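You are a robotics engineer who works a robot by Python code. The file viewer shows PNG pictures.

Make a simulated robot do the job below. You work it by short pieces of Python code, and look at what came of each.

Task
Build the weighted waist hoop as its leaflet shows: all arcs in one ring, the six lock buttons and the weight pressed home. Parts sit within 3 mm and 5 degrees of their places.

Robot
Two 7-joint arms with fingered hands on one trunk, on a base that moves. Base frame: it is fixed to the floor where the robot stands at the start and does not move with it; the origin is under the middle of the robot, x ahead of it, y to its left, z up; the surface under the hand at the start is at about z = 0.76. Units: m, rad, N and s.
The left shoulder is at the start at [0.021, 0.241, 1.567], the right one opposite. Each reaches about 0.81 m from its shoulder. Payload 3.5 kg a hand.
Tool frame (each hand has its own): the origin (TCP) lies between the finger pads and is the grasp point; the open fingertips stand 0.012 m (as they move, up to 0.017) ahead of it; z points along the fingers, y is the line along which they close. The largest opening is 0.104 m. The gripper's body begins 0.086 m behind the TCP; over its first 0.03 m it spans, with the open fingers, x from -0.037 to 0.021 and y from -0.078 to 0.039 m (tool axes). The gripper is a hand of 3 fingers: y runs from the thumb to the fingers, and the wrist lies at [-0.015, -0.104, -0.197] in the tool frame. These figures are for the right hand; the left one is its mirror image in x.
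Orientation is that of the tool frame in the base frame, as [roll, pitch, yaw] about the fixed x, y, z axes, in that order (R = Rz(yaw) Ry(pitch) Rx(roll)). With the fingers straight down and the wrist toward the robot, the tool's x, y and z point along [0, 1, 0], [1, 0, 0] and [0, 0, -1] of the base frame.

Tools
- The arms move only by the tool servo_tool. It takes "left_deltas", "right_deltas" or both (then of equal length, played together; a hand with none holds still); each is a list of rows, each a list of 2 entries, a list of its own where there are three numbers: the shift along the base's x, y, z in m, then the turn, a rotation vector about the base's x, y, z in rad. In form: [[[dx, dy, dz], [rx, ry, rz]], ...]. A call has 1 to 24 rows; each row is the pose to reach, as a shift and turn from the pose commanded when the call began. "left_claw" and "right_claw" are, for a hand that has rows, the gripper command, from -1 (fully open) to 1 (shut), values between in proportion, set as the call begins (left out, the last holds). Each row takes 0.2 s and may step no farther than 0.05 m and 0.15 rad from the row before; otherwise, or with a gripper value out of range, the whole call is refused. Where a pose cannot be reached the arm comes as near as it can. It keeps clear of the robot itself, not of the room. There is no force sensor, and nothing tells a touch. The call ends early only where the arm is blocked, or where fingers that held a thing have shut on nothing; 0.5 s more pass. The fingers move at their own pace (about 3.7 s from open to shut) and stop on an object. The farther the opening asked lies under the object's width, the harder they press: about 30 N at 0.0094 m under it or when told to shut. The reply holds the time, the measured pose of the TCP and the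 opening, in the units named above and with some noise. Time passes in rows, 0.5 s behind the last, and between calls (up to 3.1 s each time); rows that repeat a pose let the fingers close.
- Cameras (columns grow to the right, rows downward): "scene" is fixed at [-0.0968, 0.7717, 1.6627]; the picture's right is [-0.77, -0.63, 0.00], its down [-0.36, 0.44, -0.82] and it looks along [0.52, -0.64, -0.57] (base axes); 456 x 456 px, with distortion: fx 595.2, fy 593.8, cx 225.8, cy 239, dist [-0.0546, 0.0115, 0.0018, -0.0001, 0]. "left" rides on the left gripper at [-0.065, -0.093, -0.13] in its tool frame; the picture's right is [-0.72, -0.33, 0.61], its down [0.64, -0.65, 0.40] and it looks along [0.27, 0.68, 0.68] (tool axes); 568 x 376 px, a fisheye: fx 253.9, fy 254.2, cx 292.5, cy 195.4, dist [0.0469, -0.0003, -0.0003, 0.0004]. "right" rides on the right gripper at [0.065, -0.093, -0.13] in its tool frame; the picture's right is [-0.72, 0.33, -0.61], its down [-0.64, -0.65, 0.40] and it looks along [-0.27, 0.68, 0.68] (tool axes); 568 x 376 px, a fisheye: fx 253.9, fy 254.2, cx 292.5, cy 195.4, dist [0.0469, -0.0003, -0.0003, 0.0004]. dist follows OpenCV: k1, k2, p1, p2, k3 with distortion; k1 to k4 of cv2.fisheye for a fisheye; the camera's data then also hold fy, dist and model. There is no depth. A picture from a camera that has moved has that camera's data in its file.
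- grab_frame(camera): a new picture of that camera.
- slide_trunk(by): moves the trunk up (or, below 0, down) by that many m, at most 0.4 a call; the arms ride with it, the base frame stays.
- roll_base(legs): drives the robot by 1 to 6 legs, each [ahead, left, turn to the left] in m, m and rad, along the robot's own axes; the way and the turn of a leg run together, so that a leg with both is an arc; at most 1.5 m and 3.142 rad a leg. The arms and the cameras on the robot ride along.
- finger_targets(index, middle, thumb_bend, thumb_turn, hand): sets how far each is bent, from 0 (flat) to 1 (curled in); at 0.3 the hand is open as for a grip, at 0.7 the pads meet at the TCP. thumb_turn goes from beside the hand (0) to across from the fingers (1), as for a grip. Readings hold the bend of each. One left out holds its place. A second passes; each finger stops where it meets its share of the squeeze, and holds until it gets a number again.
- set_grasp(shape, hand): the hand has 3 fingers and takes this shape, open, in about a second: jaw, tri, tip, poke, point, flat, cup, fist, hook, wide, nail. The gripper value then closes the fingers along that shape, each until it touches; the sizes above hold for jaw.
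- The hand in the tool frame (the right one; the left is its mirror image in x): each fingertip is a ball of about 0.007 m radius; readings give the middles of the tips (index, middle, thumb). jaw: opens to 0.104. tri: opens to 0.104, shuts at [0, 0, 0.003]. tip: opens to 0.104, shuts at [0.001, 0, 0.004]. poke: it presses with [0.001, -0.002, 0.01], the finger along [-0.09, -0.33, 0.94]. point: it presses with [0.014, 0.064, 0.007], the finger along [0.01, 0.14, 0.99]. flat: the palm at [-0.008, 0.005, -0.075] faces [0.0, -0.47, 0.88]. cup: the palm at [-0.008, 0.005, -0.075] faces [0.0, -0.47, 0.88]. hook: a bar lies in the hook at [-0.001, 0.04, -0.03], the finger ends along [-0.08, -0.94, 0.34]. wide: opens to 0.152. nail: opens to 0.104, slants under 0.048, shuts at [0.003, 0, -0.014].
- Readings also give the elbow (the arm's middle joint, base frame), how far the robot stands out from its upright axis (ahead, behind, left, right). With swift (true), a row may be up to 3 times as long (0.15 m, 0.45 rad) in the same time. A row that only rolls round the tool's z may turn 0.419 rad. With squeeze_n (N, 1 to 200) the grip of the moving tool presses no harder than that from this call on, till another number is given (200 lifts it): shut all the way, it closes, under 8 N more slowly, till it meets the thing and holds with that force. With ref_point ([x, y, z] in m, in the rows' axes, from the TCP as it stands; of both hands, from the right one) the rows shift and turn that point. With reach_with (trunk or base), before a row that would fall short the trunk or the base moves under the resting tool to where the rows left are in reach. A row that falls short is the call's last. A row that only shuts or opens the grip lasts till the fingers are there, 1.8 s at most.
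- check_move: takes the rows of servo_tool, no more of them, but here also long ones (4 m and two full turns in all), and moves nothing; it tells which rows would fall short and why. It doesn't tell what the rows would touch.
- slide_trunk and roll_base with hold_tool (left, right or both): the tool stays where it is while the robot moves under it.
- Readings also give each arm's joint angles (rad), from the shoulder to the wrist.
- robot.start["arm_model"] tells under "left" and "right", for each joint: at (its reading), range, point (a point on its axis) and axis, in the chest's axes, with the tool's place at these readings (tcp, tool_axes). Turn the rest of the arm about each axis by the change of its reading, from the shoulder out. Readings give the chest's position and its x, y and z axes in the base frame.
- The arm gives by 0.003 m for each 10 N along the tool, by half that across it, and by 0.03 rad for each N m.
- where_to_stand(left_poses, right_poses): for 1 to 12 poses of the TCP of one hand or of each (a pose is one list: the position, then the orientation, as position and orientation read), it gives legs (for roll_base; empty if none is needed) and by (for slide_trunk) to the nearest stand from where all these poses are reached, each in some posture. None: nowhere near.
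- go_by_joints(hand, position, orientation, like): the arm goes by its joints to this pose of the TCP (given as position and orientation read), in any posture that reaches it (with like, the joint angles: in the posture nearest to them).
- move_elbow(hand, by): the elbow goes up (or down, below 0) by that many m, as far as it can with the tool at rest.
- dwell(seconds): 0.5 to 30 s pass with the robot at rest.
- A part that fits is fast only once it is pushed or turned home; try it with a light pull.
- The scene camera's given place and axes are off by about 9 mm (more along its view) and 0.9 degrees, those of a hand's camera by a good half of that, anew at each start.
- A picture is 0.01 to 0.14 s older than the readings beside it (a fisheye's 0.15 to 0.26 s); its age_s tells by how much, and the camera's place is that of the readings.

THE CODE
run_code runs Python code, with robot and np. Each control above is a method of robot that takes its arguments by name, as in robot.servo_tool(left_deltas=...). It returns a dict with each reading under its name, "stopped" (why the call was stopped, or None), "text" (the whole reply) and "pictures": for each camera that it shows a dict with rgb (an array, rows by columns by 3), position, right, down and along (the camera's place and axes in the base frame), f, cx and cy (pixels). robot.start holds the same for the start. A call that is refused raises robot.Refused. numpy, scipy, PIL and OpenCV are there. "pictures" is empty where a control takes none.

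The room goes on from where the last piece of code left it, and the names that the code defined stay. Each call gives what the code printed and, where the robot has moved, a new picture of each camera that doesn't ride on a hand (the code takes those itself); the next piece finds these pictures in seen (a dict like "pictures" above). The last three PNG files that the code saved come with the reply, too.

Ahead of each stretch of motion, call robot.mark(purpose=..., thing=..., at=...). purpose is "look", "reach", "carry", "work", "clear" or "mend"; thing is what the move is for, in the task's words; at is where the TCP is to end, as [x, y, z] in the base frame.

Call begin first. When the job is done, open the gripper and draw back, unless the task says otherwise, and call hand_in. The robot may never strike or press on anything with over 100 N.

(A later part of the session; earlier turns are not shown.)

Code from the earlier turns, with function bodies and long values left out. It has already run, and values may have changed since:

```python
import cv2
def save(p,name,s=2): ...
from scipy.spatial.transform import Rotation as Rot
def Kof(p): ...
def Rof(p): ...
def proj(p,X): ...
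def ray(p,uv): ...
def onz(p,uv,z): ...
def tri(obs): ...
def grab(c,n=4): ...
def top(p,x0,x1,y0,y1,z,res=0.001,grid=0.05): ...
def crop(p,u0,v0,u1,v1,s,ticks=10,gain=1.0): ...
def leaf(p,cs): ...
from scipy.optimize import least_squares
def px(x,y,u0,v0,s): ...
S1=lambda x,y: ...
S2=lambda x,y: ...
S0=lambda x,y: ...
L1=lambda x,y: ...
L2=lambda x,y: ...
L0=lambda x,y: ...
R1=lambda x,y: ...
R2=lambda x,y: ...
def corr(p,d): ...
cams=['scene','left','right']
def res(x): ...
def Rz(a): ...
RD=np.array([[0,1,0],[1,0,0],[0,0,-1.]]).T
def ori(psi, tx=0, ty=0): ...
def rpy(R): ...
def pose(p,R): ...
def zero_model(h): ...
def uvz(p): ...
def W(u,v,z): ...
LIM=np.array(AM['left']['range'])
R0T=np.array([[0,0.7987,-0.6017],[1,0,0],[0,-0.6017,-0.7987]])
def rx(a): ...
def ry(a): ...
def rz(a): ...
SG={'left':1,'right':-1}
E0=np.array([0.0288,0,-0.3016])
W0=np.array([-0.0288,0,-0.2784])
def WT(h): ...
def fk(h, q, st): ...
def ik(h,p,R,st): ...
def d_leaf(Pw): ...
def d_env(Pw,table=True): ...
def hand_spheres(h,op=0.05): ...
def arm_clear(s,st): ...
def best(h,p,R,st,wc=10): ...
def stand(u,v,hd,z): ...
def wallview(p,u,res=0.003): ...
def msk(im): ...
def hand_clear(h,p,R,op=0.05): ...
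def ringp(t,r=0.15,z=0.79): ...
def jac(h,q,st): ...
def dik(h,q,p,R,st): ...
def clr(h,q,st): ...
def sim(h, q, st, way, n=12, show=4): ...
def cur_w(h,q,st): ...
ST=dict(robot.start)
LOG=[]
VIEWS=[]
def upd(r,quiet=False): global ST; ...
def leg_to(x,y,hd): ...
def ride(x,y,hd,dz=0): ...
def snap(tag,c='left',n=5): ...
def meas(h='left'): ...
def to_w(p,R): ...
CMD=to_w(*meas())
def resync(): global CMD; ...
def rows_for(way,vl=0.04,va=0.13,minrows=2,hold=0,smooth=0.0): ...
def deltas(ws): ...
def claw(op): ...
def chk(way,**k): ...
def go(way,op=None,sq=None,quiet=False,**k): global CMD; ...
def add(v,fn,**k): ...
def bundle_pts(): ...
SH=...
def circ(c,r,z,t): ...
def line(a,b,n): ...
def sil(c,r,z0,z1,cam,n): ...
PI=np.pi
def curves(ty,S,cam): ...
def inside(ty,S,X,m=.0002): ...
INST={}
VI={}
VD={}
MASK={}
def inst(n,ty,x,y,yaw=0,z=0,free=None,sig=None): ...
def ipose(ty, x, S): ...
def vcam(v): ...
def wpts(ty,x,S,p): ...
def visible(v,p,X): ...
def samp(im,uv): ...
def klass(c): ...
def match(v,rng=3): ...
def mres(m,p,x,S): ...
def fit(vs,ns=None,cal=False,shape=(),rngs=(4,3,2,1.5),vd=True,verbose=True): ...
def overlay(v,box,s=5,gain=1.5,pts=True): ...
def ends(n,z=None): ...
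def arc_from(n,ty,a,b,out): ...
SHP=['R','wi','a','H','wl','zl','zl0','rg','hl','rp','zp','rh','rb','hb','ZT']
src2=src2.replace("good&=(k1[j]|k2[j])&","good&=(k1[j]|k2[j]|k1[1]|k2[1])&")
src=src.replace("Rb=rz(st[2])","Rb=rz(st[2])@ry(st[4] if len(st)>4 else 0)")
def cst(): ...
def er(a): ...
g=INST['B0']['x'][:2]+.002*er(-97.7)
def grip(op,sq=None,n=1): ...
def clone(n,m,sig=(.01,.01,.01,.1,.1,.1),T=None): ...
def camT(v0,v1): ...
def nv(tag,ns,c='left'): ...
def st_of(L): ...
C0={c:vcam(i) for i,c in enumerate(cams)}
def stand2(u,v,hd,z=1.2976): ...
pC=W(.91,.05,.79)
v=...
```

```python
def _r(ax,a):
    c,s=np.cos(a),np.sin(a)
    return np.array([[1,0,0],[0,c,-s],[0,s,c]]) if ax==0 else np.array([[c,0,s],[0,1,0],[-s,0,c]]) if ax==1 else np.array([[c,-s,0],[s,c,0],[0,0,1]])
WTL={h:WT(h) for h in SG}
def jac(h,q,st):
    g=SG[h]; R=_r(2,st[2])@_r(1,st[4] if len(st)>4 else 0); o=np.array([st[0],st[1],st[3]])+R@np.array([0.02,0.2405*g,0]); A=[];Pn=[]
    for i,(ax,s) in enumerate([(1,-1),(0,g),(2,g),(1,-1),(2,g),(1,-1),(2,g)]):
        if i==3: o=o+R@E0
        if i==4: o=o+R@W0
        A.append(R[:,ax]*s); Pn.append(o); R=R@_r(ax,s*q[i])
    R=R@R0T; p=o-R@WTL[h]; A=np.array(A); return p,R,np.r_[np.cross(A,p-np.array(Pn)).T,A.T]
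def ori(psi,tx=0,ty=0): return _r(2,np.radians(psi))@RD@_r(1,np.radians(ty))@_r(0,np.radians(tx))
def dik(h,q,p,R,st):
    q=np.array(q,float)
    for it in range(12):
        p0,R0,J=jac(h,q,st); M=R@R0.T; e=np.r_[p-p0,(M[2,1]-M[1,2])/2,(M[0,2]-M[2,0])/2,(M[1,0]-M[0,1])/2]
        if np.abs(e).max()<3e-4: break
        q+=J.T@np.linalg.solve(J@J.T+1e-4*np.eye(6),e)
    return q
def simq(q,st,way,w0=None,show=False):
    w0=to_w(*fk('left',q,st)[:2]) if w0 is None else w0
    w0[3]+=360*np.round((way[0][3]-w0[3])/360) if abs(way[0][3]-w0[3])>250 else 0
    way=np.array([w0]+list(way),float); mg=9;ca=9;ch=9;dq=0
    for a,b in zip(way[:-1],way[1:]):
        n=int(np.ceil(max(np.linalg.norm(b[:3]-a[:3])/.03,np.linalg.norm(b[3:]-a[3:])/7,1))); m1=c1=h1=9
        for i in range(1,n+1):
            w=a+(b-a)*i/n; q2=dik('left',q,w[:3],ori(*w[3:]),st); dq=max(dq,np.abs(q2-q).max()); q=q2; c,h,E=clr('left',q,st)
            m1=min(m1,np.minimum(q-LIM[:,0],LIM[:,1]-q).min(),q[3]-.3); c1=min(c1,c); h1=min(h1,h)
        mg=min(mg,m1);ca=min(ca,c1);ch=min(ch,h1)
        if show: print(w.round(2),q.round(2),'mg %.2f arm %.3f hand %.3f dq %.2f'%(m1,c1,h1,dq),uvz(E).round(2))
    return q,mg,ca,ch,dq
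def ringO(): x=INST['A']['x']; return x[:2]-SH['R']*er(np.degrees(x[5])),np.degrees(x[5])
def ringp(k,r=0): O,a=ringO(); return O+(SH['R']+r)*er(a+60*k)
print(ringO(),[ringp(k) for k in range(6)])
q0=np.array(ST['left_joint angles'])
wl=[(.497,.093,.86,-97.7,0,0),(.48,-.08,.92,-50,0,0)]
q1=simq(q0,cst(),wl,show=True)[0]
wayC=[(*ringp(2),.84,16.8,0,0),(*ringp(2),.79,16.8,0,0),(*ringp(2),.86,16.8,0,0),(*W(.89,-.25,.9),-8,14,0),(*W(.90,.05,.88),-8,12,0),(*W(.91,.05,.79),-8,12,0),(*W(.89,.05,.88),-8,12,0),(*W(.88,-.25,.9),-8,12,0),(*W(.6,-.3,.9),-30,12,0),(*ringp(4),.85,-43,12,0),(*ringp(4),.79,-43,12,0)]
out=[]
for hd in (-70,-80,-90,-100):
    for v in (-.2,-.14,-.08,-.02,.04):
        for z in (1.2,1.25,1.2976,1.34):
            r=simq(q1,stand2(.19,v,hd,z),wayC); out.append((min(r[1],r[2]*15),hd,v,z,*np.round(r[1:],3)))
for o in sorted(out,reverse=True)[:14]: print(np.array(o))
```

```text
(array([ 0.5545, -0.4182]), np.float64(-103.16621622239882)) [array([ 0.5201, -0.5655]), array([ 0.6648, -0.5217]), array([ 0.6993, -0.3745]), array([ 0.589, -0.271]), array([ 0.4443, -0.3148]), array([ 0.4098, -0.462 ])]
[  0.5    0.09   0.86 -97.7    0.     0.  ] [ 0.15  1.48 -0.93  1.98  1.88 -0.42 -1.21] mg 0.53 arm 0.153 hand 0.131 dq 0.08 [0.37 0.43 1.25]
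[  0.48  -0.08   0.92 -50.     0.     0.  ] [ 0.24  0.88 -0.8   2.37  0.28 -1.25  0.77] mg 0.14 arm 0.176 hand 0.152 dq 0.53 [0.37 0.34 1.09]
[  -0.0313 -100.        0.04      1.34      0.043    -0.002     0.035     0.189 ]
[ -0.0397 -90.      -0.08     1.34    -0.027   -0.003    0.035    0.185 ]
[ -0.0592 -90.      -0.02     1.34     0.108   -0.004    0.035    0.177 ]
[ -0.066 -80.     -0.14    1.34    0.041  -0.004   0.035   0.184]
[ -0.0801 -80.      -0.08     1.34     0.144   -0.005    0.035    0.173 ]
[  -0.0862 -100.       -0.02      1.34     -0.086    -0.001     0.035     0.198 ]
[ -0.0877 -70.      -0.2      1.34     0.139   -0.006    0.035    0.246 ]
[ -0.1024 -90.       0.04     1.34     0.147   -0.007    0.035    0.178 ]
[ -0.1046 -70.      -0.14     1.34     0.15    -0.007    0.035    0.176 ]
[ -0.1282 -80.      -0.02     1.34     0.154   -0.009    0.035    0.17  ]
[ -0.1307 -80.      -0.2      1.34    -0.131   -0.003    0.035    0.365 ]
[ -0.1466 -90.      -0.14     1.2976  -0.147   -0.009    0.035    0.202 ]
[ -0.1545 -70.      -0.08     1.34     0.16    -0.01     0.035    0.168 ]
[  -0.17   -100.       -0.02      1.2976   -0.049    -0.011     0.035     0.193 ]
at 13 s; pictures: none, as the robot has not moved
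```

```python
def elbow_up(q,st,by=1,mgmin=.15):
    p,R=fk('left',q,st)[:2]; z0=fk('left',q,st)[3][2]; z=z0; s=np.sign(by)
    for i in range(80):
        n=np.linalg.svd(jac('left',q,st)[2])[2][-1]
        c=[dik('left',q+k*.06*n,p,R,st) for k in (1,-1)]; zs=[fk('left',a,st)[3][2]*s for a in c]; j=np.argmax(zs)
        m=lambda a:np.delete(np.minimum(a-LIM[:,0],LIM[:,1]-a),3).min()
        if zs[j]<=z*s+1e-4 or (m(c[j])<mgmin and m(c[j])<m(q)): break
        q=c[j]; z=zs[j]*s
        if abs(z-z0)>=abs(by): break
    return q
wl=[(.497,.093,.86,-97.7,0,0),(.47,0.0,.90,-80,0,0)]
q1=simq(q0,cst(),wl,show=True)[0]
out=[]
for hd in (-70,-80,-90,-100):
    for v in (-.2,-.14,-.08,-.02,.04):
        for z in (1.2,1.25,1.2976,1.34):
            st=stand2(.2,v,hd,z); r0=simq(q1,st,wayC[:4]); q=elbow_up(r0[0],st); r1=simq(q,st,wayC[4:5]); q=elbow_up(r1[0],st); r2=simq(q,st,wayC[5:8]); r3=simq(r2[0],st,wayC[8:])
            rr=[r0,r1,r2,r3]; out.append((min(min(r[1],r[2]*10) for r in rr),hd,v,z,*[r[1] for r in rr],*[r[2] for r in rr],max(r[4] for r in rr)))
for o in sorted(out,reverse=True)[:14]: print(np.array(o).round(3))
```

```text
[  0.5    0.09   0.86 -97.7    0.     0.  ] [ 0.15  1.48 -0.93  1.98  1.88 -0.42 -1.21] mg 0.53 arm 0.153 hand 0.131 dq 0.08 [0.37 0.43 1.25]
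[  0.47   0.     0.9  -80.     0.     0.  ] [ 0.2   1.33 -0.88  2.3   0.75 -0.59  0.19] mg 0.21 arm 0.209 hand 0.163 dq 0.42 [0.37 0.42 1.21]
[  0.065 -90.      0.04    1.34    0.212   0.065   0.087   0.413   0.053   0.057   0.032   0.079   0.244]
[ -0.03  -70.     -0.14    1.25    0.003   0.147   0.609  -0.03    0.029   0.051   0.023   0.027   0.202]
[ -0.223 -90.     -0.08    1.34    0.185  -0.164  -0.223   0.225   0.075   0.057   0.006   0.084   0.328]
[  -0.23  -100.      -0.14     1.25    -0.158    0.01    -0.223   -0.23     0.097    0.057    0.009    0.044    0.275]
[ -0.242 -90.     -0.08    1.2     0.035   0.25    0.181  -0.242   0.024   0.057   0.025  -0.011   0.332]
[ -0.244 -90.     -0.2     1.298  -0.038  -0.101  -0.244  -0.083   0.097   0.057   0.003   0.064   0.255]
[ -0.278 -80.     -0.14    1.2     0.045   0.174   0.39   -0.278  -0.      0.057   0.026  -0.007   0.431]
[ -0.288 -90.     -0.2     1.25   -0.042   0.067  -0.288  -0.249   0.097   0.057   0.009   0.031   0.262]
[ -0.289 -70.     -0.08    1.2    -0.154   0.115   0.355  -0.289  -0.004   0.031   0.024   0.095   0.194]
[  -0.299 -100.      -0.08     1.25     0.055    0.056   -0.299   -0.159    0.089    0.057    0.02     0.03     0.257]
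[  -0.326 -100.      -0.08     1.2     -0.021    0.178   -0.127   -0.326    0.045    0.057    0.02    -0.002    0.497]
[  -0.329 -100.      -0.14     1.298   -0.23    -0.307   -0.329   -0.096    0.097    0.057    0.003    0.063    0.267]
[  -0.338 -100.      -0.02     1.34     0.175   -0.287   -0.338    0.091    0.073    0.057    0.011    0.081    0.315]
[ -0.359 -90.     -0.14    1.2    -0.014   0.29   -0.07   -0.359   0.033   0.057   0.023  -0.01    0.552]
at 13 s; pictures: none, as the robot has not moved
```

```python
print('legs',uvz(onz(C0['left'],[L0(782,611),L0(782,625),L0(765,680),L0(765,692)],0)))
print('torso',proj(C0['scene'],[[.1,-.06,z] for z in (.7,.8,.9,1.0)]))
back=[(*W(.905,.05,.86),-8,12,0),(*W(.885,-.1,.89),-8,12,0),(*W(.86,-.27,.89),-8,12,0)]
toB=[(*ringp(2),.87,16.8,0,0),(*ringp(2),.79,16.8,0,0)]
toC=[(*W(.6,-.3,.9),-30,12,0),(*ringp(4),.85,-43,12,0),(*ringp(4),.79,-43,12,0)]
out=[]
for hd in (-80,-90,-100):
    for v in (-.04,0,.04):
        for z in (1.2976,1.34):
            st=stand2(.2,v,hd,z); s=ik('left',pC,ori(-8,12),st)
            if s is None: continue
            c=arm_clear(s,st)
            for i in np.where((c>.015)&(s['mg']>.15)&(s['Q'][:,2]<0)&(s['Q'][:,4]>-.5))[0]:
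                r1=simq(s['Q'][i],st,back); r2=simq(r1[0],st,toB); r3=simq(r1[0],st,toC); rr=[r1,r2,r3]
                out.append((min(min(r[1],r[2]*15) for r in rr),hd,v,z,s['phi'][i],*[r[1] for r in rr],*[r[2] for r in rr],max(r[4] for r in rr),s['Q'][i],r2[0]))
for o in sorted(out,key=lambda o:-o[0])[:14]: print(np.array(o[:-2]).round(3),o[-2].round(2),o[-1].round(2))
```

```text
legs [[0.4054 0.2511 0.    ]
 [0.3748 0.2636 0.    ]
 [0.2698 0.3493 0.    ]
 [0.2432 0.3592 0.    ]]
torso [[416.8394 406.6395]
 [426.4119 372.8964]
 [436.9298 335.4757]
 [448.5213 293.7998]]
[  0.512 -80.      0.04    1.34  156.      0.562   0.512   0.611   0.038   0.091   0.093   0.29 ] [ 0.76  1.32 -2.01  1.08  0.85 -0.21  2.  ] [ 1.02  0.52 -1.8   0.81  0.92 -1.24  2.39]
[  0.49  -80.      0.04    1.34  152.      0.664   0.49    0.57    0.038   0.087   0.089   0.279] [ 0.63  1.33 -1.83  1.08  0.9  -0.24  1.9 ] [ 0.95  0.52 -1.61  0.81  0.78 -1.29  2.34]
[  0.471 -80.      0.      1.34  160.      0.689   0.471   0.518   0.038   0.089   0.092   0.269] [ 0.56  1.36 -1.87  1.07  0.67 -0.15  2.16] [ 0.91  0.68 -1.62  1.06  0.74 -1.33  2.45]
[  0.43  -80.      0.04    1.34  148.      0.664   0.43    0.523   0.038   0.082   0.085   0.27 ] [ 0.48  1.33 -1.63  1.08  0.92 -0.27  1.81] [ 0.88  0.52 -1.42  0.81  0.65 -1.33  2.29]
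[  0.408 -80.      0.04    1.298 148.      0.637   0.408   0.491   0.038   0.081   0.084   0.263] [ 0.83  1.48 -1.95  1.28  0.87 -0.31  1.89] [ 1.05  0.66 -1.66  1.08  0.82 -1.41  2.41]
[  0.39  -80.      0.      1.34  156.      0.857   0.39    0.475   0.038   0.083   0.086   0.259] [ 0.4   1.36 -1.65  1.07  0.78 -0.17  1.99] [ 0.78  0.67 -1.35  1.06  0.58 -1.4   2.36]
[  0.381 -80.      0.04    1.34  144.      0.664   0.381   0.485   0.037   0.077   0.081   0.261] [ 0.34  1.33 -1.42  1.08  0.94 -0.3   1.73] [ 0.81  0.51 -1.25  0.81  0.52 -1.37  2.23]
[  0.375 -80.      0.      1.298 156.      0.467   0.415   0.375   0.038   0.076   0.08    0.262] [ 0.88  1.51 -2.11  1.27  0.69 -0.21  2.09] [ 1.05  0.79 -1.73  1.29  0.82 -1.41  2.52]
[  0.37  -80.     -0.04    1.34  164.      0.514   0.37    0.411   0.038   0.079   0.082   0.255] [ 0.29  1.38 -1.64  1.04  0.28 -0.08  2.52] [ 0.67  0.78 -1.28  1.25  0.52 -1.44  2.4 ]
[  0.353 -80.      0.04    1.34  160.      0.353   0.487   0.432   0.038   0.097   0.098   0.304] [ 0.87  1.3  -2.19  1.08  0.79 -0.19  2.13] [ 1.1   0.49 -2.02  0.81  1.08 -1.17  2.43]
[  0.344 -80.      0.04    1.34  140.      0.664   0.344   0.456   0.037   0.072   0.076   0.253] [ 0.2   1.32 -1.23  1.08  0.95 -0.33  1.66] [ 0.76  0.49 -1.09  0.81  0.4  -1.39  2.18]
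[  0.343 -80.      0.      1.34  164.      0.343   0.424   0.468   0.038   0.098   0.1     0.286] [ 0.71  1.34 -2.07  1.07  0.5  -0.13  2.39] [ 1.08  0.64 -1.97  1.06  0.95 -1.22  2.55]
[  0.331 -80.      0.      1.34  152.      0.857   0.331   0.44    0.037   0.076   0.081   0.25 ] [ 0.23  1.36 -1.42  1.07  0.85 -0.2   1.85] [ 0.68  0.64 -1.13  1.06  0.44 -1.45  2.28]
[  0.318 -80.      0.04    1.34  136.      0.664   0.318   0.436   0.036   0.069   0.072   0.246] [ 0.07  1.31 -1.05  1.08  0.95 -0.36  1.6 ] [ 0.71  0.46 -0.96  0.81  0.3  -1.41  2.14]
at 13 s; pictures: none, as the robot has not moved
```

```python
def sweep(pts,x,y,hd,n=15):
    b=np.array(base_xyh()); leg=leg_to(x,y,hd); out=[]
    loc=(pts-[b[0],b[1],0])@rz(b[2])
    for f in np.linspace(0.001,1,n):
        th=leg[2]*f+1e-9; d=np.array([[np.sin(th),np.cos(th)-1],[1-np.cos(th),np.sin(th)]])/th@np.array(leg[:2])*f
        o=np.r_[b[:2],0]+rz(b[2])@np.r_[d,0]; out.append(loc@rz(b[2]+th).T+o)
    return np.array(out)
def base_xyh():
    s=cst(); d=s[4]*0.335; return s[0]-d*np.cos(s[2]),s[1]-d*np.sin(s[2]),s[2]
def leg_to(x,y,hd):
    s=base_xyh(); th=np.radians(hd)-s[2]; d=(rz(-s[2])@np.array([x-s[0],y-s[1],0]))[:2]
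    if abs(th)>1e-4: d=np.linalg.solve(np.array([[np.sin(th),np.cos(th)-1],[1-np.cos(th),np.sin(th)]])/th,d)
    return [float(d[0]),float(d[1]),float(th)]
print(base_xyh())
SB=W(.195,.03,0)
for w in [(.497,.093,.93,-97.7,0,0),(.47,.05,.92,-90,0,0),(.46,.06,.9,-90,0,0),(.47,0,.9,-80,0,0)]:
    c,r=hand_spheres('left'); c=np.r_[c,[[s*.075,-.025,z] for s in (1,-1) for z in (.02,-.01)]]; r=np.r_[r,[.02]*4]
    Sw=sweep(np.array(w[:3])+c@ori(*w[3:]).T,SB[0],SB[1],-80); print(w,(d_leaf(Sw)-r).min(0).round(3))
    q1=simq(q0,cst(),[(.497,.093,.85,-97.7,0,0),w])[0]; st=stand2(.195,.03,-80); print(to_w(*fk('left',q1,st)[:2]))
    simq(q1,st,[(.6,-.36,.9,-70,0,0)]+toB,show=True)
```

```text
(np.float64(0.10029523055950076), np.float64(-0.06020555108745605), np.float64(-0.5261195365794721))
(0.497, 0.093, 0.93, -97.7, 0, 0) [0.077 0.076 0.078 0.083 0.088 0.11  0.106 0.126 0.126 0.071 0.081 0.004 0.019 0.093 0.107]
[   0.5704   -0.2036    0.93   -147.5554   -0.0005   -0.0008]
[  0.6   -0.36   0.9  -70.     0.     0.  ] [ 0.28  1.06 -0.66  2.04  0.39 -1.1   1.06] mg 0.35 arm 0.067 hand 0.065 dq 0.33 [0.7  0.09 1.14]
[ 0.7  -0.37  0.87 16.8   0.    0.  ] [ 0.53  0.56 -0.47  1.41  0.06 -1.87  1.88] mg 0.14 arm 0.051 hand 0.102 dq 0.33 [ 0.62 -0.02  1.07]
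[ 0.7  -0.37  0.79 16.8   0.    0.  ] [ 0.53  0.47 -0.52  1.12  0.01 -1.62  1.94] mg 0.22 arm 0.080 hand 0.113 dq 0.33 [ 0.6  -0.04  1.06]
(0.47, 0.05, 0.92, -90, 0, 0) [0.111 0.118 0.119 0.122 0.124 0.161 0.154 0.158 0.155 0.113 0.122 0.037 0.051 0.139 0.153]
[   0.5202   -0.2106    0.92   -139.8576   -0.0002   -0.0024]
[  0.6   -0.36   0.9  -70.     0.     0.  ] [ 0.32  1.09 -0.72  2.04  0.39 -1.09  1.1 ] mg 0.23 arm 0.072 hand 0.091 dq 0.25 [0.7  0.09 1.15]
[ 0.7  -0.37  0.87 16.8   0.    0.  ] [ 0.55  0.59 -0.52  1.41  0.11 -1.87  1.91] mg 0.14 arm 0.052 hand 0.102 dq 0.25 [ 0.63 -0.02  1.08]
[ 0.7  -0.37  0.79 16.8   0.    0.  ] [ 0.54  0.49 -0.57  1.12  0.06 -1.62  1.97] mg 0.22 arm 0.077 hand 0.113 dq 0.25 [ 0.6  -0.04  1.06]
(0.46, 0.06, 0.9, -90, 0, 0) [0.101 0.109 0.109 0.113 0.116 0.152 0.145 0.151 0.149 0.104 0.113 0.029 0.044 0.13  0.144]
[   0.5215   -0.1966    0.9    -139.8419    0.0034    0.0119]
[  0.6   -0.36   0.9  -70.     0.     0.  ] [ 0.31  1.08 -0.71  2.04  0.39 -1.09  1.09] mg 0.25 arm 0.071 hand 0.084 dq 0.28 [0.7  0.09 1.15]
[ 0.7  -0.37  0.87 16.8   0.    0.  ] [ 0.54  0.58 -0.51  1.41  0.1  -1.87  1.91] mg 0.14 arm 0.052 hand 0.102 dq 0.28 [ 0.63 -0.02  1.08]
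[ 0.7  -0.37  0.79 16.8   0.    0.  ] [ 0.54  0.49 -0.56  1.12  0.05 -1.62  1.97] mg 0.22 arm 0.077 hand 0.113 dq 0.28 [ 0.6  -0.04  1.06]
(0.47, 0, 0.9, -80, 0, 0) [0.141 0.144 0.141 0.14  0.137 0.198 0.188 0.162 0.155 0.136 0.147 0.047 0.062 0.168 0.182]
[   0.4819   -0.2429    0.9    -129.8556    0.001    -0.0012]
[  0.6   -0.36   0.9  -70.     0.     0.  ] [ 0.24  1.04 -0.6   2.04  0.38 -1.11  1.03] mg 0.23 arm 0.063 hand 0.104 dq 0.14 [0.69 0.09 1.14]
[ 0.7  -0.37  0.87 16.8   0.    0.  ] [ 0.51  0.53 -0.42  1.41  0.02 -1.87  1.84] mg 0.14 arm 0.051 hand 0.102 dq 0.14 [ 0.62 -0.03  1.07]
[ 0.7  -0.37  0.79 16.8   0.    0.  ] [ 0.51  0.44 -0.47  1.12 -0.03 -1.62  1.91] mg 0.22 arm 0.082 hand 0.113 dq 0.14 [ 0.59 -0.04  1.06]
at 13 s; pictures: none, as the robot has not moved
```

```python
CAMP={'left':np.array([-.065,-.093,-.13])}
_p,_R=np.array(robot.start['left_position']),Rot.from_euler('xyz',robot.start['left_orientation']).as_matrix()
ms=[(Rot.from_euler('xyz',p['st']['left_orientation']).as_matrix(),p) for p in VIEWS if p['cam']=='left']
print(np.array([np.r_[R.T@(p['position']-p['st']['left_position']),Rot.from_matrix(Rof(p)@R).as_rotvec()] for R,p in ms]))
robot.mark(purpose='carry',thing='purple arc to its place in the ring',at=[*map(float,ringp(2)),.791])
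go([(.497,.093,.85,-97.7,0,0),(.47,.05,.92,-90,0,0)],vl=.03,smooth=1)
vg=v; v=nv('liftB',[]); clone('B1','B2',T=camT(vg,v)); VI[v]=['B2','k1','b1','b3','A']
fit([v],ns=['B2'],rngs=(6,4,2,1.5)); print(INST['B2']['x']-INST['B2']['x0'])
if ST['left_width']>0.02:
    upd(robot.roll_base(legs=[leg_to(SB[0],SB[1],-80)])); resync(); print(CMD)
    v2=nv('base2',[]); clone('B2','B3',T=camT(v,v2)); VI[v2]=['B3','b1','A']
    fit([v2],ns=['B3'],rngs=(6,4,2,1.5)); print(INST['B3']['x']-INST['B3']['x0'])
    save(overlay(v2,(0,0,568,376),2),'a.png',1)
```

```text
[[-0.0651 -0.0949 -0.1304  0.6751  0.8393  2.3454]
 [-0.0656 -0.0909 -0.1305  0.6766  0.8341  2.3446]
 [-0.0649 -0.0919 -0.1303  0.6792  0.8357  2.3445]
 [-0.0651 -0.093  -0.1304  0.6772  0.8366  2.3454]
 [-0.0651 -0.0922 -0.1318  0.6783  0.8361  2.3453]
 [-0.0642 -0.0921 -0.1295  0.6777  0.8364  2.345 ]]
stopped None t 14.2 pos [0.4715, 0.0489, 0.9211] rpy [-3.141, 0.002, 0.001] w 0.0192
 q [0.204, 1.566, -0.901, 2.295, 1.25, -0.403, -0.353] E [0.4265, 0.3757, 1.2749] chest [0.1195, -0.0714, 1.2975] hd -30.1
 err mm [ 1.5 -1.1  1.1] deg [0.03 0.11 0.06] rows 6
view 11 liftB left
Traceback (most recent call last):
  File "code27", line 8, in <module>
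    vg=v; v=nv('liftB',[]); clone('B1','B2',T=camT(vg,v)); VI[v]=['B2','k1','b1','b3','A']
                                              ~~~~^^^^^^
  File "code21", line 13, in camT
    a,b=vcam(v0),vcam(v1); Rr=Rof(b).T@Rof(a); return Rr,b['position']-Rr@a['position']
        ~~~~^^^^
TypeError: list indices must be integers or slices, not float
at 14 s; pictures: scene
```

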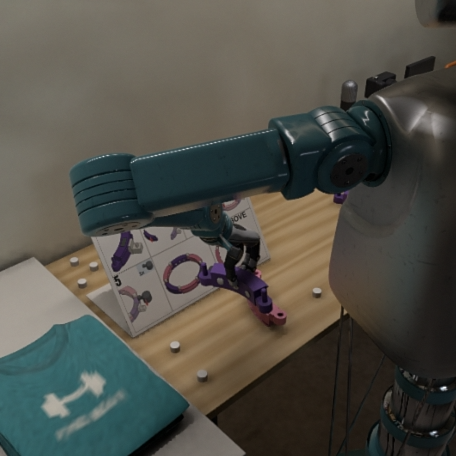

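```python
print(ST['left_fingertips'],ST['left_bend'])
for p in VIEWS:
    if p['cam']=='left':
        pp,R=fk('left',p['st']['left_joint angles'],st_of(p['st']))[:2]; print(R.T@(p['position']-pp),Rot.from_matrix(Rof(p)@R).as_rotvec())
clone('B1','B2',T=camT(10,11),sig=(.01,.01,.01,.3,.3,.3)); VI[11]=['B2','k1','b1','b3','A']
save(overlay(11,(100,80,500,376),3),'a.png',1)
```

```text
[[-0.0061, 0.0128, 0.0045], [0.012, 0.012, 0.0039], [-0.0004, -0.0256, 0.004]] [0.65, 0.65, 0.55, 1.0]
[-0.0653 -0.0953 -0.13  ] [0.6764 0.8386 2.3443]
[-0.0655 -0.0922 -0.1313] [0.6779 0.8359 2.3437]
[-0.0636 -0.093  -0.1307] [0.6781 0.8377 2.3462]
[-0.0659 -0.0932 -0.1306] [0.6777 0.8357 2.3462]
[-0.0649 -0.0937 -0.1307] [0.6785 0.837  2.3452]
[-0.0648 -0.0927 -0.1304] [0.6785 0.8368 2.3454]
[-0.064  -0.0929 -0.1304] [0.6792 0.8393 2.344 ]
at 14 s; pictures: a.png
```

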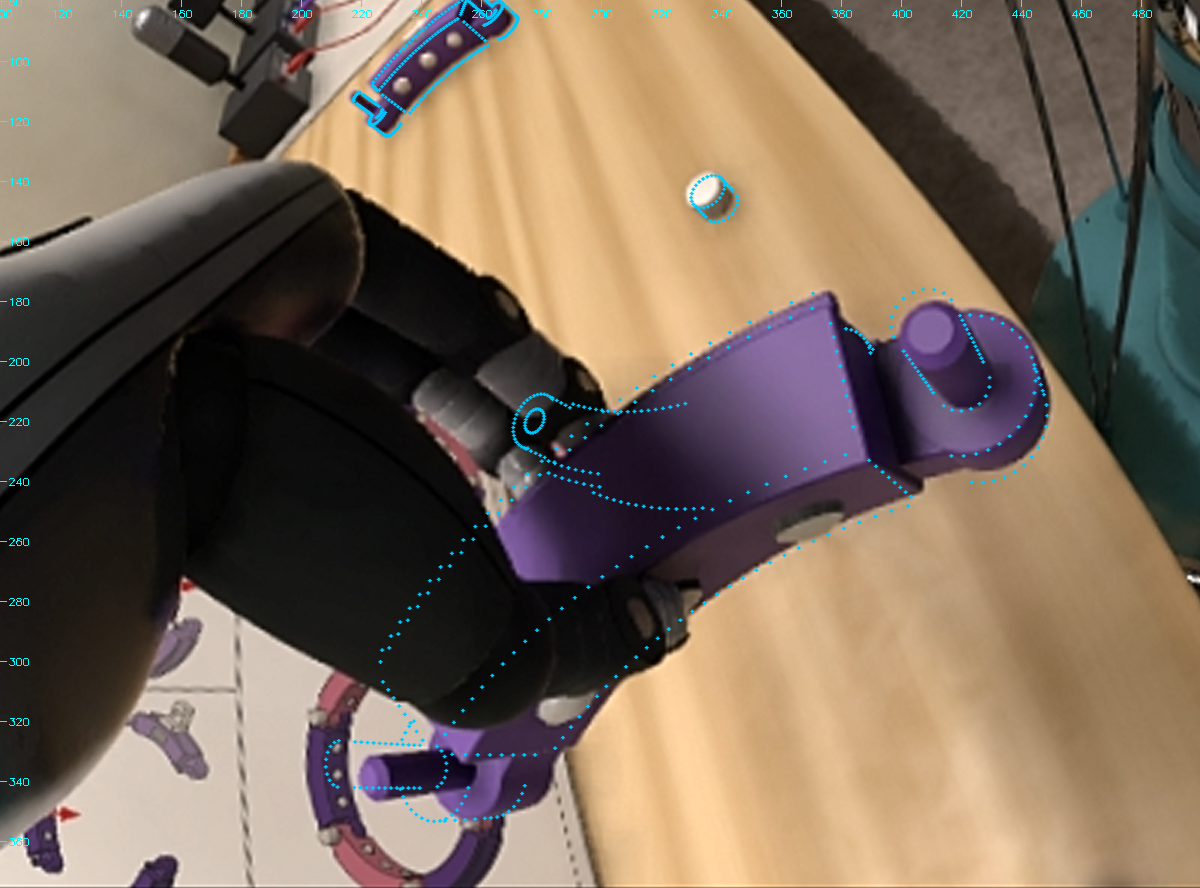

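```python
CAMR=Rot.from_rotvec([.6779,.8368,2.345]).as_matrix(); CAMT=np.array([-.065,-.093,-.1304])
def fused(L,p=None):
    es=[(np.array(L['left_position']),Rot.from_euler('xyz',L['left_orientation']).as_matrix(),1.),(*fk('left',L['left_joint angles'],st_of(L))[:2],2.)]
    if p is not None: R=Rof(p).T@CAMR; es.append((p['position']-R@CAMT,R,1.))
    w=np.array([e[2] for e in es]); return (np.array([e[0] for e in es])*w[:,None]).sum(0)/w.sum(),Rot.from_matrix([e[1] for e in es]).mean(w).as_matrix()
def fuse_view(p):
    if p['cam']!='left' or 'tcp' in p: return
    t,R=fused(p['st'],p); p['raw']=(p['position'],Rof(p)); p['tcp']=(t,R); p['position']=t+R@CAMT; p['right'],p['down'],p['along']=CAMR@R.T
for p in VIEWS: fuse_view(p)
def meas(h='left'): return fused(ST)
def nv(tag,ns,c='left'):
    fuse_view(snap(tag,c)); v=len(VIEWS)-1; VI[v]=list(ns); VIEWS[v]['cmd']=CMD.copy(); return v
VSIG=np.array([.0004]*3+[.0008]*3)
src2=src2.replace("A(circ(Z2,rl,S['zl0'],t))","A(circ(Z2,rl,S['zl0'],t),2)")
exec(src2[src2.index('def curves'):src2.index('def inside')])
def init_pts(v,n,pts):
    # pts: list of (object point, pixel)
    I=INST[n]; p=vcam(v)
    def f(x):
        R,t=ipose(I['ty'],x,SH); return np.r_[(proj(p,np.array([a for a,b in pts])@R.T+t)-np.array([b for a,b in pts])).ravel(),(x-I['x0'])/I['sig']]
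    s=least_squares(f,I['x']); I['x']=s.x; print(s.fun.round(1))
def pegp(s,z=None): return [SH['R']*np.cos(PI/6),s*SH['R']*.5,SH['zp'] if z is None else z]
def corn(s,z,r): a=SH['a']/.15; return [r*np.cos(a),s*r*np.sin(a),z]
f=lambda x,y:px(x,y,100,80,3)
init_pts(11,'B2',[(pegp(-1),f(929,333)),(pegp(1),f(372,778)),(corn(-1,.04,.1363),f(867,460)),(corn(-1,0,.1363),f(922,490)),(corn(-1,.0365,.17),f(833,291))])
fit([11],ns=['B2'],rngs=(3,2,1.5))
def inhand(n,v):
    I=INST[n]; p=vcam(v); q=corr(VIEWS[v],VD.get(v,np.zeros(6))); Rt=Rof(q).T@CAMR; t=q['position']-Rt@CAMT
    Ro=ipose(I['ty'],I['x'],SH)[0]; return Rt.T@(I['x'][:3]+[0,0,SH['ZT']]-t),Rt.T@Ro
fit([0,1,2,3,4,5,6,9,10,11],cal=True,shape=SHP,rngs=(2,1.5),verbose=['A','B0','B1','B2']); print({v:(VD[v]*1e3).round(1) for v in VD})
print(inhand('B1',10),inhand('B2',11))
save(overlay(11,(190,150,470,376),4),'a.png',1)
```

```text
[ 0.3 -0.4 -0.1 -0.4  0.7  0.3  0.3  0.1 -1.3  0.4 -0.3 -0.2 -0.4 -0.3  0.2  0. ]
n 402 mad px 0.171
  B2 [0.4703 0.0523 0.1303] [ -6.22   3.51 -89.02] sd [0.26 0.33 0.35] [0.15 0.12 0.06]
n 4359 mad px 0.137
  A [ 0.5187 -0.5642  0.    ] [   0.     0.  -103.3] sd [0.87 0.69 0.01] [0.01 0.01 0.14]
  B0 [0.4986 0.0959 0.    ] [  0.     0.   -97.94] sd [0.49 0.45 0.01] [0.01 0.01 0.11]
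  B1 [0.4991 0.0984 0.0018] [ -0.71   0.23 -97.44] sd [0.51 0.61 0.33] [0.18 0.13 0.12]
  B2 [0.4706 0.0524 0.13  ] [ -6.12   3.51 -89.18] sd [0.53 0.55 0.44] [0.16 0.13 0.12]
{'scene': array([-0.0032,  0.0057, -0.016 , -0.0067, -0.0103, -0.0018]), 'left': array([ 0.0004, -0.0011,  0.009 , -0.0074, -0.0047,  0.0043]), 'right': array([ 0.0035, -0.0001, -0.0116, -0.0015, -0.0013,  0.0011])} sdL [0.0013 0.0009 0.0015 0.0012 0.001  0.0013]
{'R': 150.79, 'wi': 14.68, 'a': 61.35, 'H': 39.59, 'wl': 19.03, 'zl': 36.48, 'zl0': 2.0, 'rg': 13.82, 'hl': 20.16, 'rp': 5.39, 'zp': 49.81, 'rh': 6.1, 'rb': 10.09, 'hb': 14.46, 'ZT': 757.96}
{0: array([-0.,  0., -0., -0., -0., -0.]), 1: array([ 0.2, -0. ,  0. , -0.3,  0.4, -0.6]), 2: array([ 0.2, -0.2,  0. ,  0.2,  0.4,  0.3]), 3: array([-0.4, -0.1, -0.2,  0.2, -0.3,  0.8]), 4: array([-0.1,  0.2, -0.1, -0.2, -0.4, -0.3]), 5: array([-0.2, -0.6,  0.3,  0.7, -1.3, -1.5]), 6: array([-0.4,  0.7,  0.7, -0.1, -0.1,  0.9]), 9: array([-1.1, -1.1, -1.1,  0.6, -1.2, -0.2]), 10: array([ 1.3,  0.9,  0.2, -0.8,  1.2,  0.3]), 11: array([ 0.5,  0.2,  0.1, -0.5,  1.2,  0.4])}
(array([ 0.0016, -0.0051,  0.0299]), array([[ 0.0078,  1.    ,  0.0039],
       [ 0.9998, -0.0077, -0.0192],
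       [-0.0191,  0.004 , -0.9998]])) (array([-0.0006, -0.0037,  0.0326]), array([[ 0.0182,  0.9981,  0.0584],
       [ 0.9941, -0.0118, -0.1082],
       [-0.1073,  0.06  , -0.9924]]))
at 14 s; pictures: a.png
```

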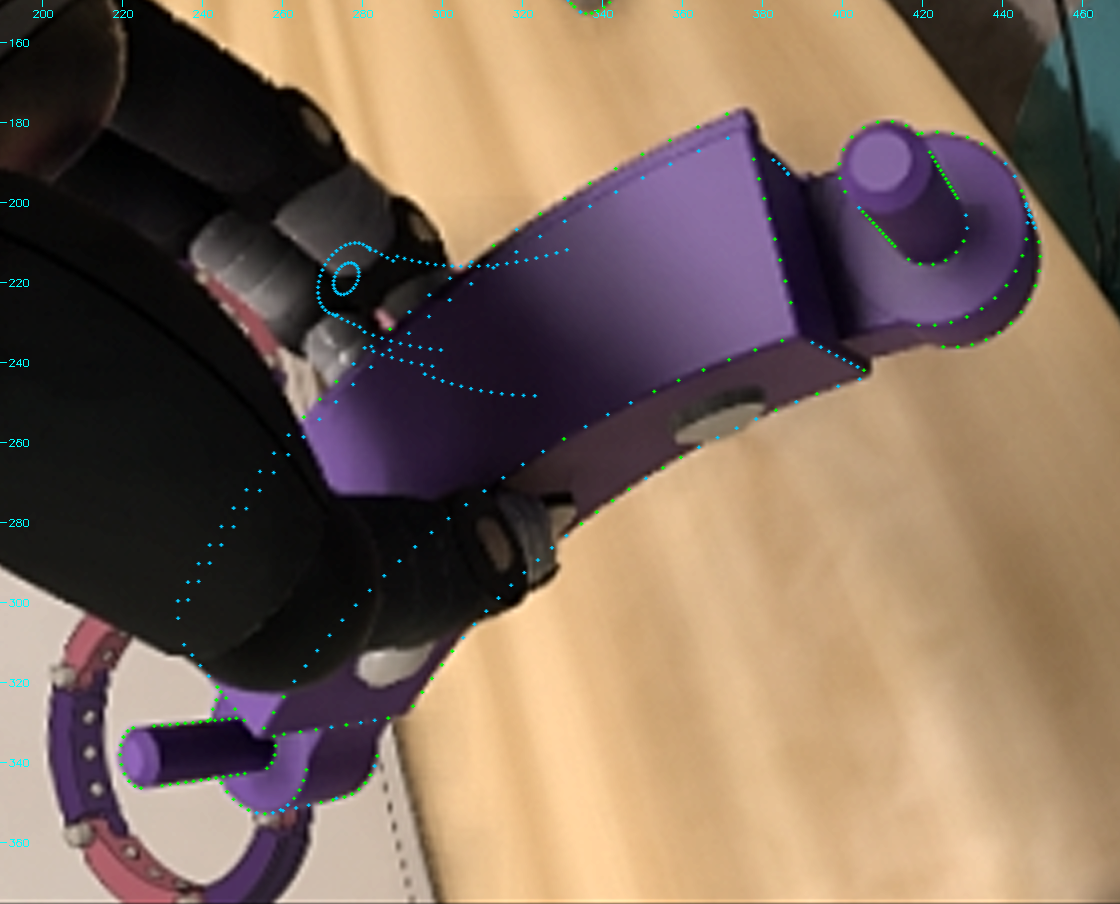

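```python
p=grab('left',3); print(p['position']-VIEWS[11]['raw'][0],np.abs(p['rgb'].astype(float)-VIEWS[11]['rgb']).mean(),np.percentile(np.abs(p['rgb'].astype(float)-VIEWS[11]['rgb']),99.9))
upd(robot.roll_base(legs=[leg_to(SB[0],SB[1],-80)])); resync(); print(CMD)
v2=nv('base2',[]); clone('B2','B3',T=camT(11,v2)); VI[v2]=['B3','b1','A']
fit([v2],ns=['B3'],rngs=(6,4,2,1.5)); print(inhand('B3',v2),VD[v2]*1e3)
save(overlay(v2,(0,0,568,376),2),'a.png',1)
```

```text
[0. 0. 0.] 2.7438583183498153 7.0
stopped None t 17.1 pos [0.5202, -0.2096, 0.9206] rpy [3.141, 0.003, -0.867] w 0.0187
 q [0.204, 1.564, -0.902, 2.292, 1.255, -0.4, -0.36] E [0.7404, 0.0367, 1.2733] chest [0.202, -0.0186, 1.2978] hd -79.8
[   0.5205   -0.2098    0.9208 -139.7317   -0.0824   -0.1509]
view 12 base2 left
n 213 mad px 0.147
  B3 [ 0.5223 -0.2064  0.1296] [  -1.2     6.86 -139.11] sd [0.38 0.42 0.41] [0.11 0.14 0.07]
(array([-0.0012, -0.004 ,  0.0329]), array([[ 0.0142,  0.9982,  0.0583],
       [ 0.9946, -0.0081, -0.103 ],
       [-0.1023,  0.0594, -0.993 ]])) [ 0.1898 -0.127   0.1434  0.3359  0.4595 -0.0378]
at 17 s; pictures: scene, a.png
```

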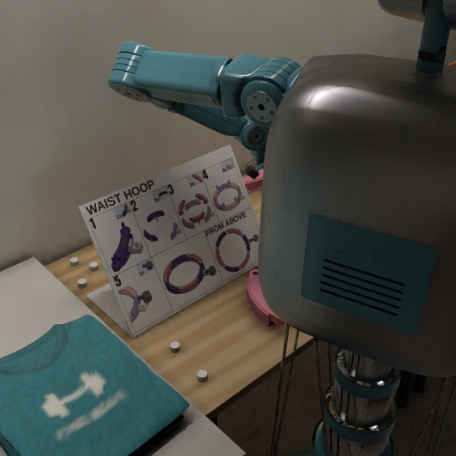

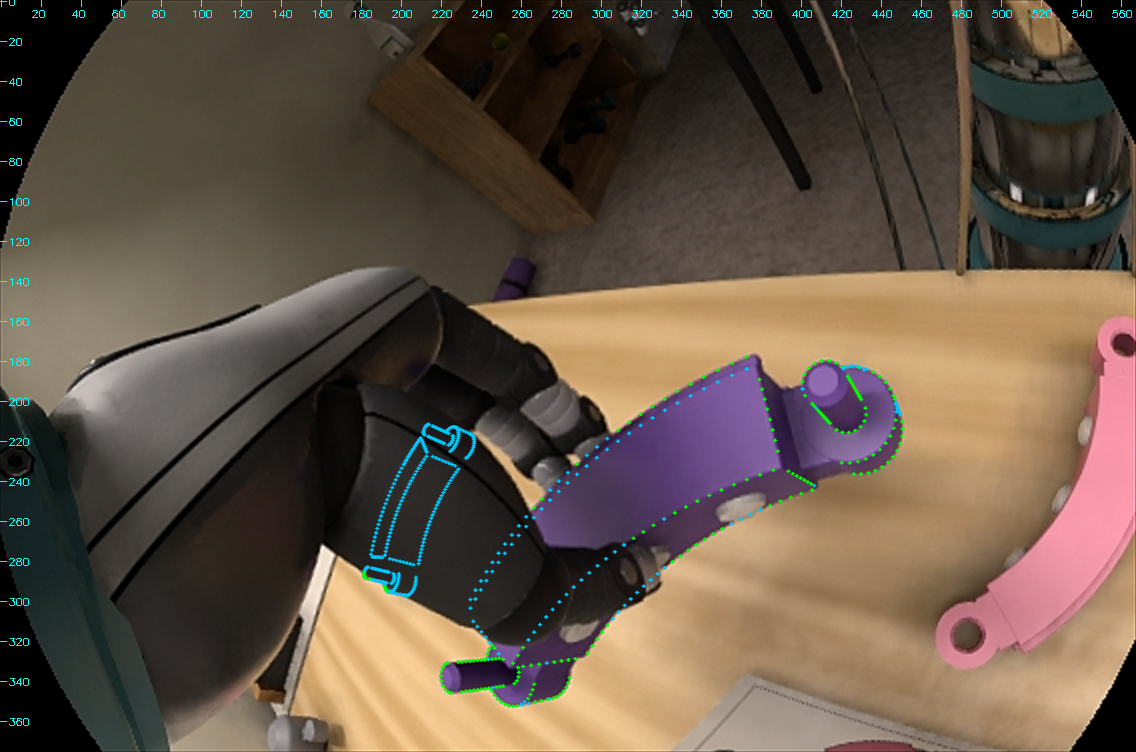

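```python
def tool_for(ih,xy,yaw,dz=0,near=None):
    Rt=rz(np.radians(yaw))@ih[1].T; p=np.r_[xy,SH['ZT']+dz]-Rt@ih[0]; w=to_w(p,Rt); near=CMD[3] if near is None else near
    w[3]+=360*np.round((near-w[3])/360); return w
VI[12]=['B3','k1']; ih=inhand('B3',12); aA=ringO()[1]
wB=tool_for(ih,ringp(2),aA+120,0,near=0); wBh=tool_for(ih,ringp(2),aA+120,.02,near=0); print(wB,np.abs(ori(*wB[3:])-rz(np.radians(aA+120))@ih[1].T).max())
mid=(.57,-.37,.89,-70,0,0)
q0=np.array(ST['left_joint angles']); st=cst()
qm=simq(q0,st,[mid],show=True)[0]
for by in (0.001,.05,.09,.12):
    print('by',by); q=elbow_up(qm,st,by); print(q.round(2),fk('left',q,st)[3])
    simq(q,st,[wBh,wB,wB+[0,0,.07,0,0,0]]+back[::-1]+[(*pC,-8,12,0)],show=True)
```

```text
[ 0.7051 -0.3728  0.7903 15.8855  5.9222  3.3418] 2.220446049250313e-16
[  0.57  -0.37   0.89 -70.     0.     0.  ] [ 0.31  0.94 -0.69  2.02  0.31 -1.18  1.05] mg 0.23 arm 0.053 hand 0.101 dq 0.27 [0.68 0.07 1.11]
by 0.001
[ 0.34  0.96 -0.73  2.02  0.32 -1.17  1.08] [ 0.6864 -0.0252  1.1196]
[ 0.71 -0.37  0.81 15.89  5.92  3.34] [ 0.56  0.51 -0.47  1.15  0.14 -1.66  1.83] mg 0.35 arm 0.052 hand 0.106 dq 0.11 [ 0.61 -0.03  1.07]
[ 0.71 -0.37  0.79 15.89  5.92  3.34] [ 0.56  0.49 -0.49  1.07  0.13 -1.59  1.83] mg 0.42 arm 0.070 hand 0.116 dq 0.11 [ 0.61 -0.04  1.07]
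[ 0.71 -0.37  0.86 15.89  5.92  3.34] [ 0.56  0.57 -0.44  1.33  0.17 -1.82  1.8 ] mg 0.19 arm 0.072 hand 0.111 dq 0.11 [ 0.63 -0.03  1.08]
[ 0.81 -0.39  0.89 -8.   12.    0.  ] [ 0.63  0.78 -0.37  1.14  0.44 -1.42  1.22] mg 0.28 arm 0.044 hand 0.087 dq 0.17 [ 0.68 -0.    1.12]
[ 0.86 -0.22  0.89 -8.   12.    0.  ] [-0.21  1.17  0.06  1.54  0.75 -1.21  1.33] mg 0.59 arm 0.042 hand 0.048 dq 0.19 [0.7  0.16 1.18]
[ 0.9  -0.08  0.86 -8.   12.    0.  ] [-0.84  1.02  0.59  1.5   0.83 -0.93  1.08] mg 0.31 arm 0.043 hand 0.042 dq 0.19 [0.66 0.24 1.19]
[ 0.91 -0.08  0.79 -8.   12.    0.  ] [-0.56  1.01  0.25  1.25  0.79 -0.77  1.06] mg 0.39 arm -0.003 hand 0.037 dq 0.19 [0.66 0.21 1.15]
by 0.05
[ 0.66  1.08 -1.15  2.02  0.34 -1.1   1.31] [ 0.7099 -0.0519  1.1661]
[ 0.71 -0.37  0.81 15.89  5.92  3.34] [ 0.71  0.67 -0.89  1.15  0.47 -1.59  2.03] mg 0.41 arm 0.060 hand 0.106 dq 0.11 [ 0.65 -0.04  1.11]
[ 0.71 -0.37  0.79 15.89  5.92  3.34] [ 0.71  0.63 -0.9   1.07  0.46 -1.53  2.03] mg 0.48 arm 0.065 hand 0.116 dq 0.11 [ 0.64 -0.04  1.1 ]
[ 0.71 -0.37  0.86 15.89  5.92  3.34] [ 0.73  0.75 -0.86  1.33  0.52 -1.73  2.04] mg 0.27 arm 0.065 hand 0.111 dq 0.11 [ 0.67 -0.03  1.12]
[ 0.81 -0.39  0.89 -8.   12.    0.  ] [ 0.79  0.94 -0.81  1.14  0.71 -1.31  1.4 ] mg 0.38 arm 0.058 hand 0.087 dq 0.19 [0.7  0.   1.16]
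[ 0.86 -0.22  0.89 -8.   12.    0.  ] [ 0.28  1.49 -0.78  1.54  0.97 -0.94  1.59] mg 0.72 arm 0.050 hand 0.048 dq 0.19 [0.73 0.13 1.26]
[ 0.9  -0.08  0.86 -8.   12.    0.  ] [ 0.02  1.72 -1.11  1.5   0.94 -0.35  1.83] mg 0.84 arm 0.050 hand 0.042 dq 0.19 [0.73 0.15 1.32]
[ 0.91 -0.08  0.79 -8.   12.    0.  ] [ 0.04  1.47 -1.07  1.25  0.94 -0.35  1.7 ] mg 0.92 arm 0.027 hand 0.037 dq 0.19 [0.72 0.15 1.24]
by 0.09
[ 1.05  1.11 -1.63  2.02  0.35 -1.03  1.52] [ 0.7193 -0.0802  1.2075]
[ 0.71 -0.37  0.81 15.89  5.92  3.34] [ 0.95  0.76 -1.38  1.15  0.79 -1.47  2.21] mg 0.52 arm 0.070 hand 0.106 dq 0.11 [ 0.67 -0.06  1.15]
[ 0.71 -0.37  0.79 15.89  5.92  3.34] [ 0.93  0.71 -1.39  1.07  0.78 -1.41  2.2 ] mg 0.60 arm 0.067 hand 0.116 dq 0.11 [ 0.66 -0.06  1.14]
[ 0.71 -0.37  0.86 15.89  5.92  3.34] [ 1.01  0.85 -1.36  1.33  0.82 -1.59  2.22] mg 0.42 arm 0.071 hand 0.111 dq 0.11 [ 0.69 -0.04  1.17]
[ 0.81 -0.39  0.89 -8.   12.    0.  ] [ 1.06  1.02 -1.32  1.14  0.94 -1.17  1.53] mg 0.52 arm 0.073 hand 0.087 dq 0.21 [ 0.72 -0.01  1.2 ]
[ 0.86 -0.22  0.89 -8.   12.    0.  ] [ 0.83  1.51 -1.38  1.54  1.   -0.9   1.62] mg 0.86 arm 0.050 hand 0.048 dq 0.21 [0.73 0.12 1.27]
[ 0.9  -0.08  0.86 -8.   12.    0.  ] [ 0.64  1.7  -1.61  1.5   0.98 -0.42  1.69] mg 0.86 arm 0.050 hand 0.042 dq 0.21 [0.72 0.17 1.31]
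[ 0.91 -0.08  0.79 -8.   12.    0.  ] [ 0.59  1.48 -1.69  1.25  0.92 -0.3   1.8 ] mg 0.87 arm 0.029 hand 0.037 dq 0.21 [0.73 0.14 1.25]
by 0.12
[ 1.34  1.08 -1.98  2.02  0.34 -0.98  1.68] [ 0.7193 -0.1031  1.237 ]
[ 0.71 -0.37  0.81 15.89  5.92  3.34] [ 1.13  0.76 -1.72  1.15  0.98 -1.36  2.3 ] mg 0.52 arm 0.080 hand 0.106 dq 0.11 [ 0.68 -0.07  1.18]
[ 0.71 -0.37  0.79 15.89  5.92  3.34] [ 1.1   0.71 -1.72  1.07  0.98 -1.31  2.29] mg 0.70 arm 0.076 hand 0.116 dq 0.11 [ 0.67 -0.08  1.17]
[ 0.71 -0.37  0.86 15.89  5.92  3.34] [ 1.22  0.85 -1.7   1.33  1.   -1.47  2.31] mg 0.54 arm 0.081 hand 0.111 dq 0.11 [ 0.7  -0.06  1.2 ]
[ 0.81 -0.39  0.89 -8.   12.    0.  ] [ 1.27  1.03 -1.68  1.14  1.08 -1.07  1.6 ] mg 0.63 arm 0.084 hand 0.087 dq 0.22 [ 0.72 -0.02  1.23]
[ 0.86 -0.22  0.89 -8.   12.    0.  ] [ 1.17  1.51 -1.74  1.54  1.01 -0.88  1.64] mg 0.82 arm 0.050 hand 0.048 dq 0.22 [0.73 0.12 1.27]
[ 0.9  -0.08  0.86 -8.   12.    0.  ] [ 1.01  1.71 -1.93  1.5   0.99 -0.47  1.62] mg 0.64 arm 0.050 hand 0.042 dq 0.22 [0.72 0.18 1.3 ]
[ 0.91 -0.08  0.79 -8.   12.    0.  ] [ 0.92  1.47 -2.07  1.25  0.89 -0.28  1.88] mg 0.49 arm 0.029 hand 0.037 dq 0.22 [0.73 0.13 1.25]
at 17 s; pictures: none, as the robot has not moved
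```

```python
def elbow(by): r=upd(robot.move_elbow(hand='left',by=by)); print(' err',((meas()[0]-CMD[:3])*1e3).round(1)); return r
HM=np.zeros((376,568),np.uint8)
cv2.fillPoly(HM,[np.array([[0,195],[30,190],[50,172],[125,148],[190,130],[215,135],[262,170],[272,188],[240,215],[255,245],[270,285],[262,320],[240,318],[163,278],[150,332],[110,362],[85,376],[0,376]])],1)
HM=HM>0
_nv=nv
def nv(tag,ns,c='left'):
    v=_nv(tag,ns,c)
    if c=='left': MASK[v]=HM
    return v
go([mid]); elbow(.09)
v3=nv('midB',[]); clone('B3','B4',T=camT(12,v3)); VI[v3]=['B4','A','b1']
fit([v3],ns=['B4'],rngs=(5,3,2,1.5)); print(inhand('B4',v3),VD[v3]*1e3)
save(overlay(v3,(0,0,568,376),2),'a.png',1)
```

```text
stopped None t 19.8 pos [0.5683, -0.3699, 0.8899] rpy [3.138, -0.001, 0.35] w 0.0184
 q [0.295, 0.923, -0.665, 2.019, 0.302, -1.182, 1.037] E [0.6804, -0.0214, 1.109] chest [0.2021, -0.0186, 1.2978] hd -79.8
 err mm [-0.8 -0.4  0.2] deg [-0.23 -0.08  0.04] rows 11
stopped None t 21.4 pos [0.5684, -0.3702, 0.8895] rpy [-3.141, 0.0, 0.35] w 0.0181
 q [0.991, 1.112, -1.555, 2.016, 0.349, -1.042, 1.489] E [0.7175, -0.0755, 1.196] chest [0.202, -0.0189, 1.2975] hd -79.8
 err [-0.6 -0.3 -0.7]
view 13 midB left
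n 442 mad px 0.198
  B4 [ 0.5686 -0.3687  0.0988] [ -6.79   0.54 -68.18] sd [0.17 0.23 0.29] [0.14 0.1  0.06]
(array([ 0.0005, -0.0036,  0.0326]), array([[ 0.0341,  0.9982,  0.0491],
       [ 0.9938, -0.0286, -0.1077],
       [-0.1061,  0.0524, -0.993 ]])) [-0.3329 -1.2769  1.1607  1.3554 -0.5421 -0.2312]
at 21 s; pictures: scene, a.png
```

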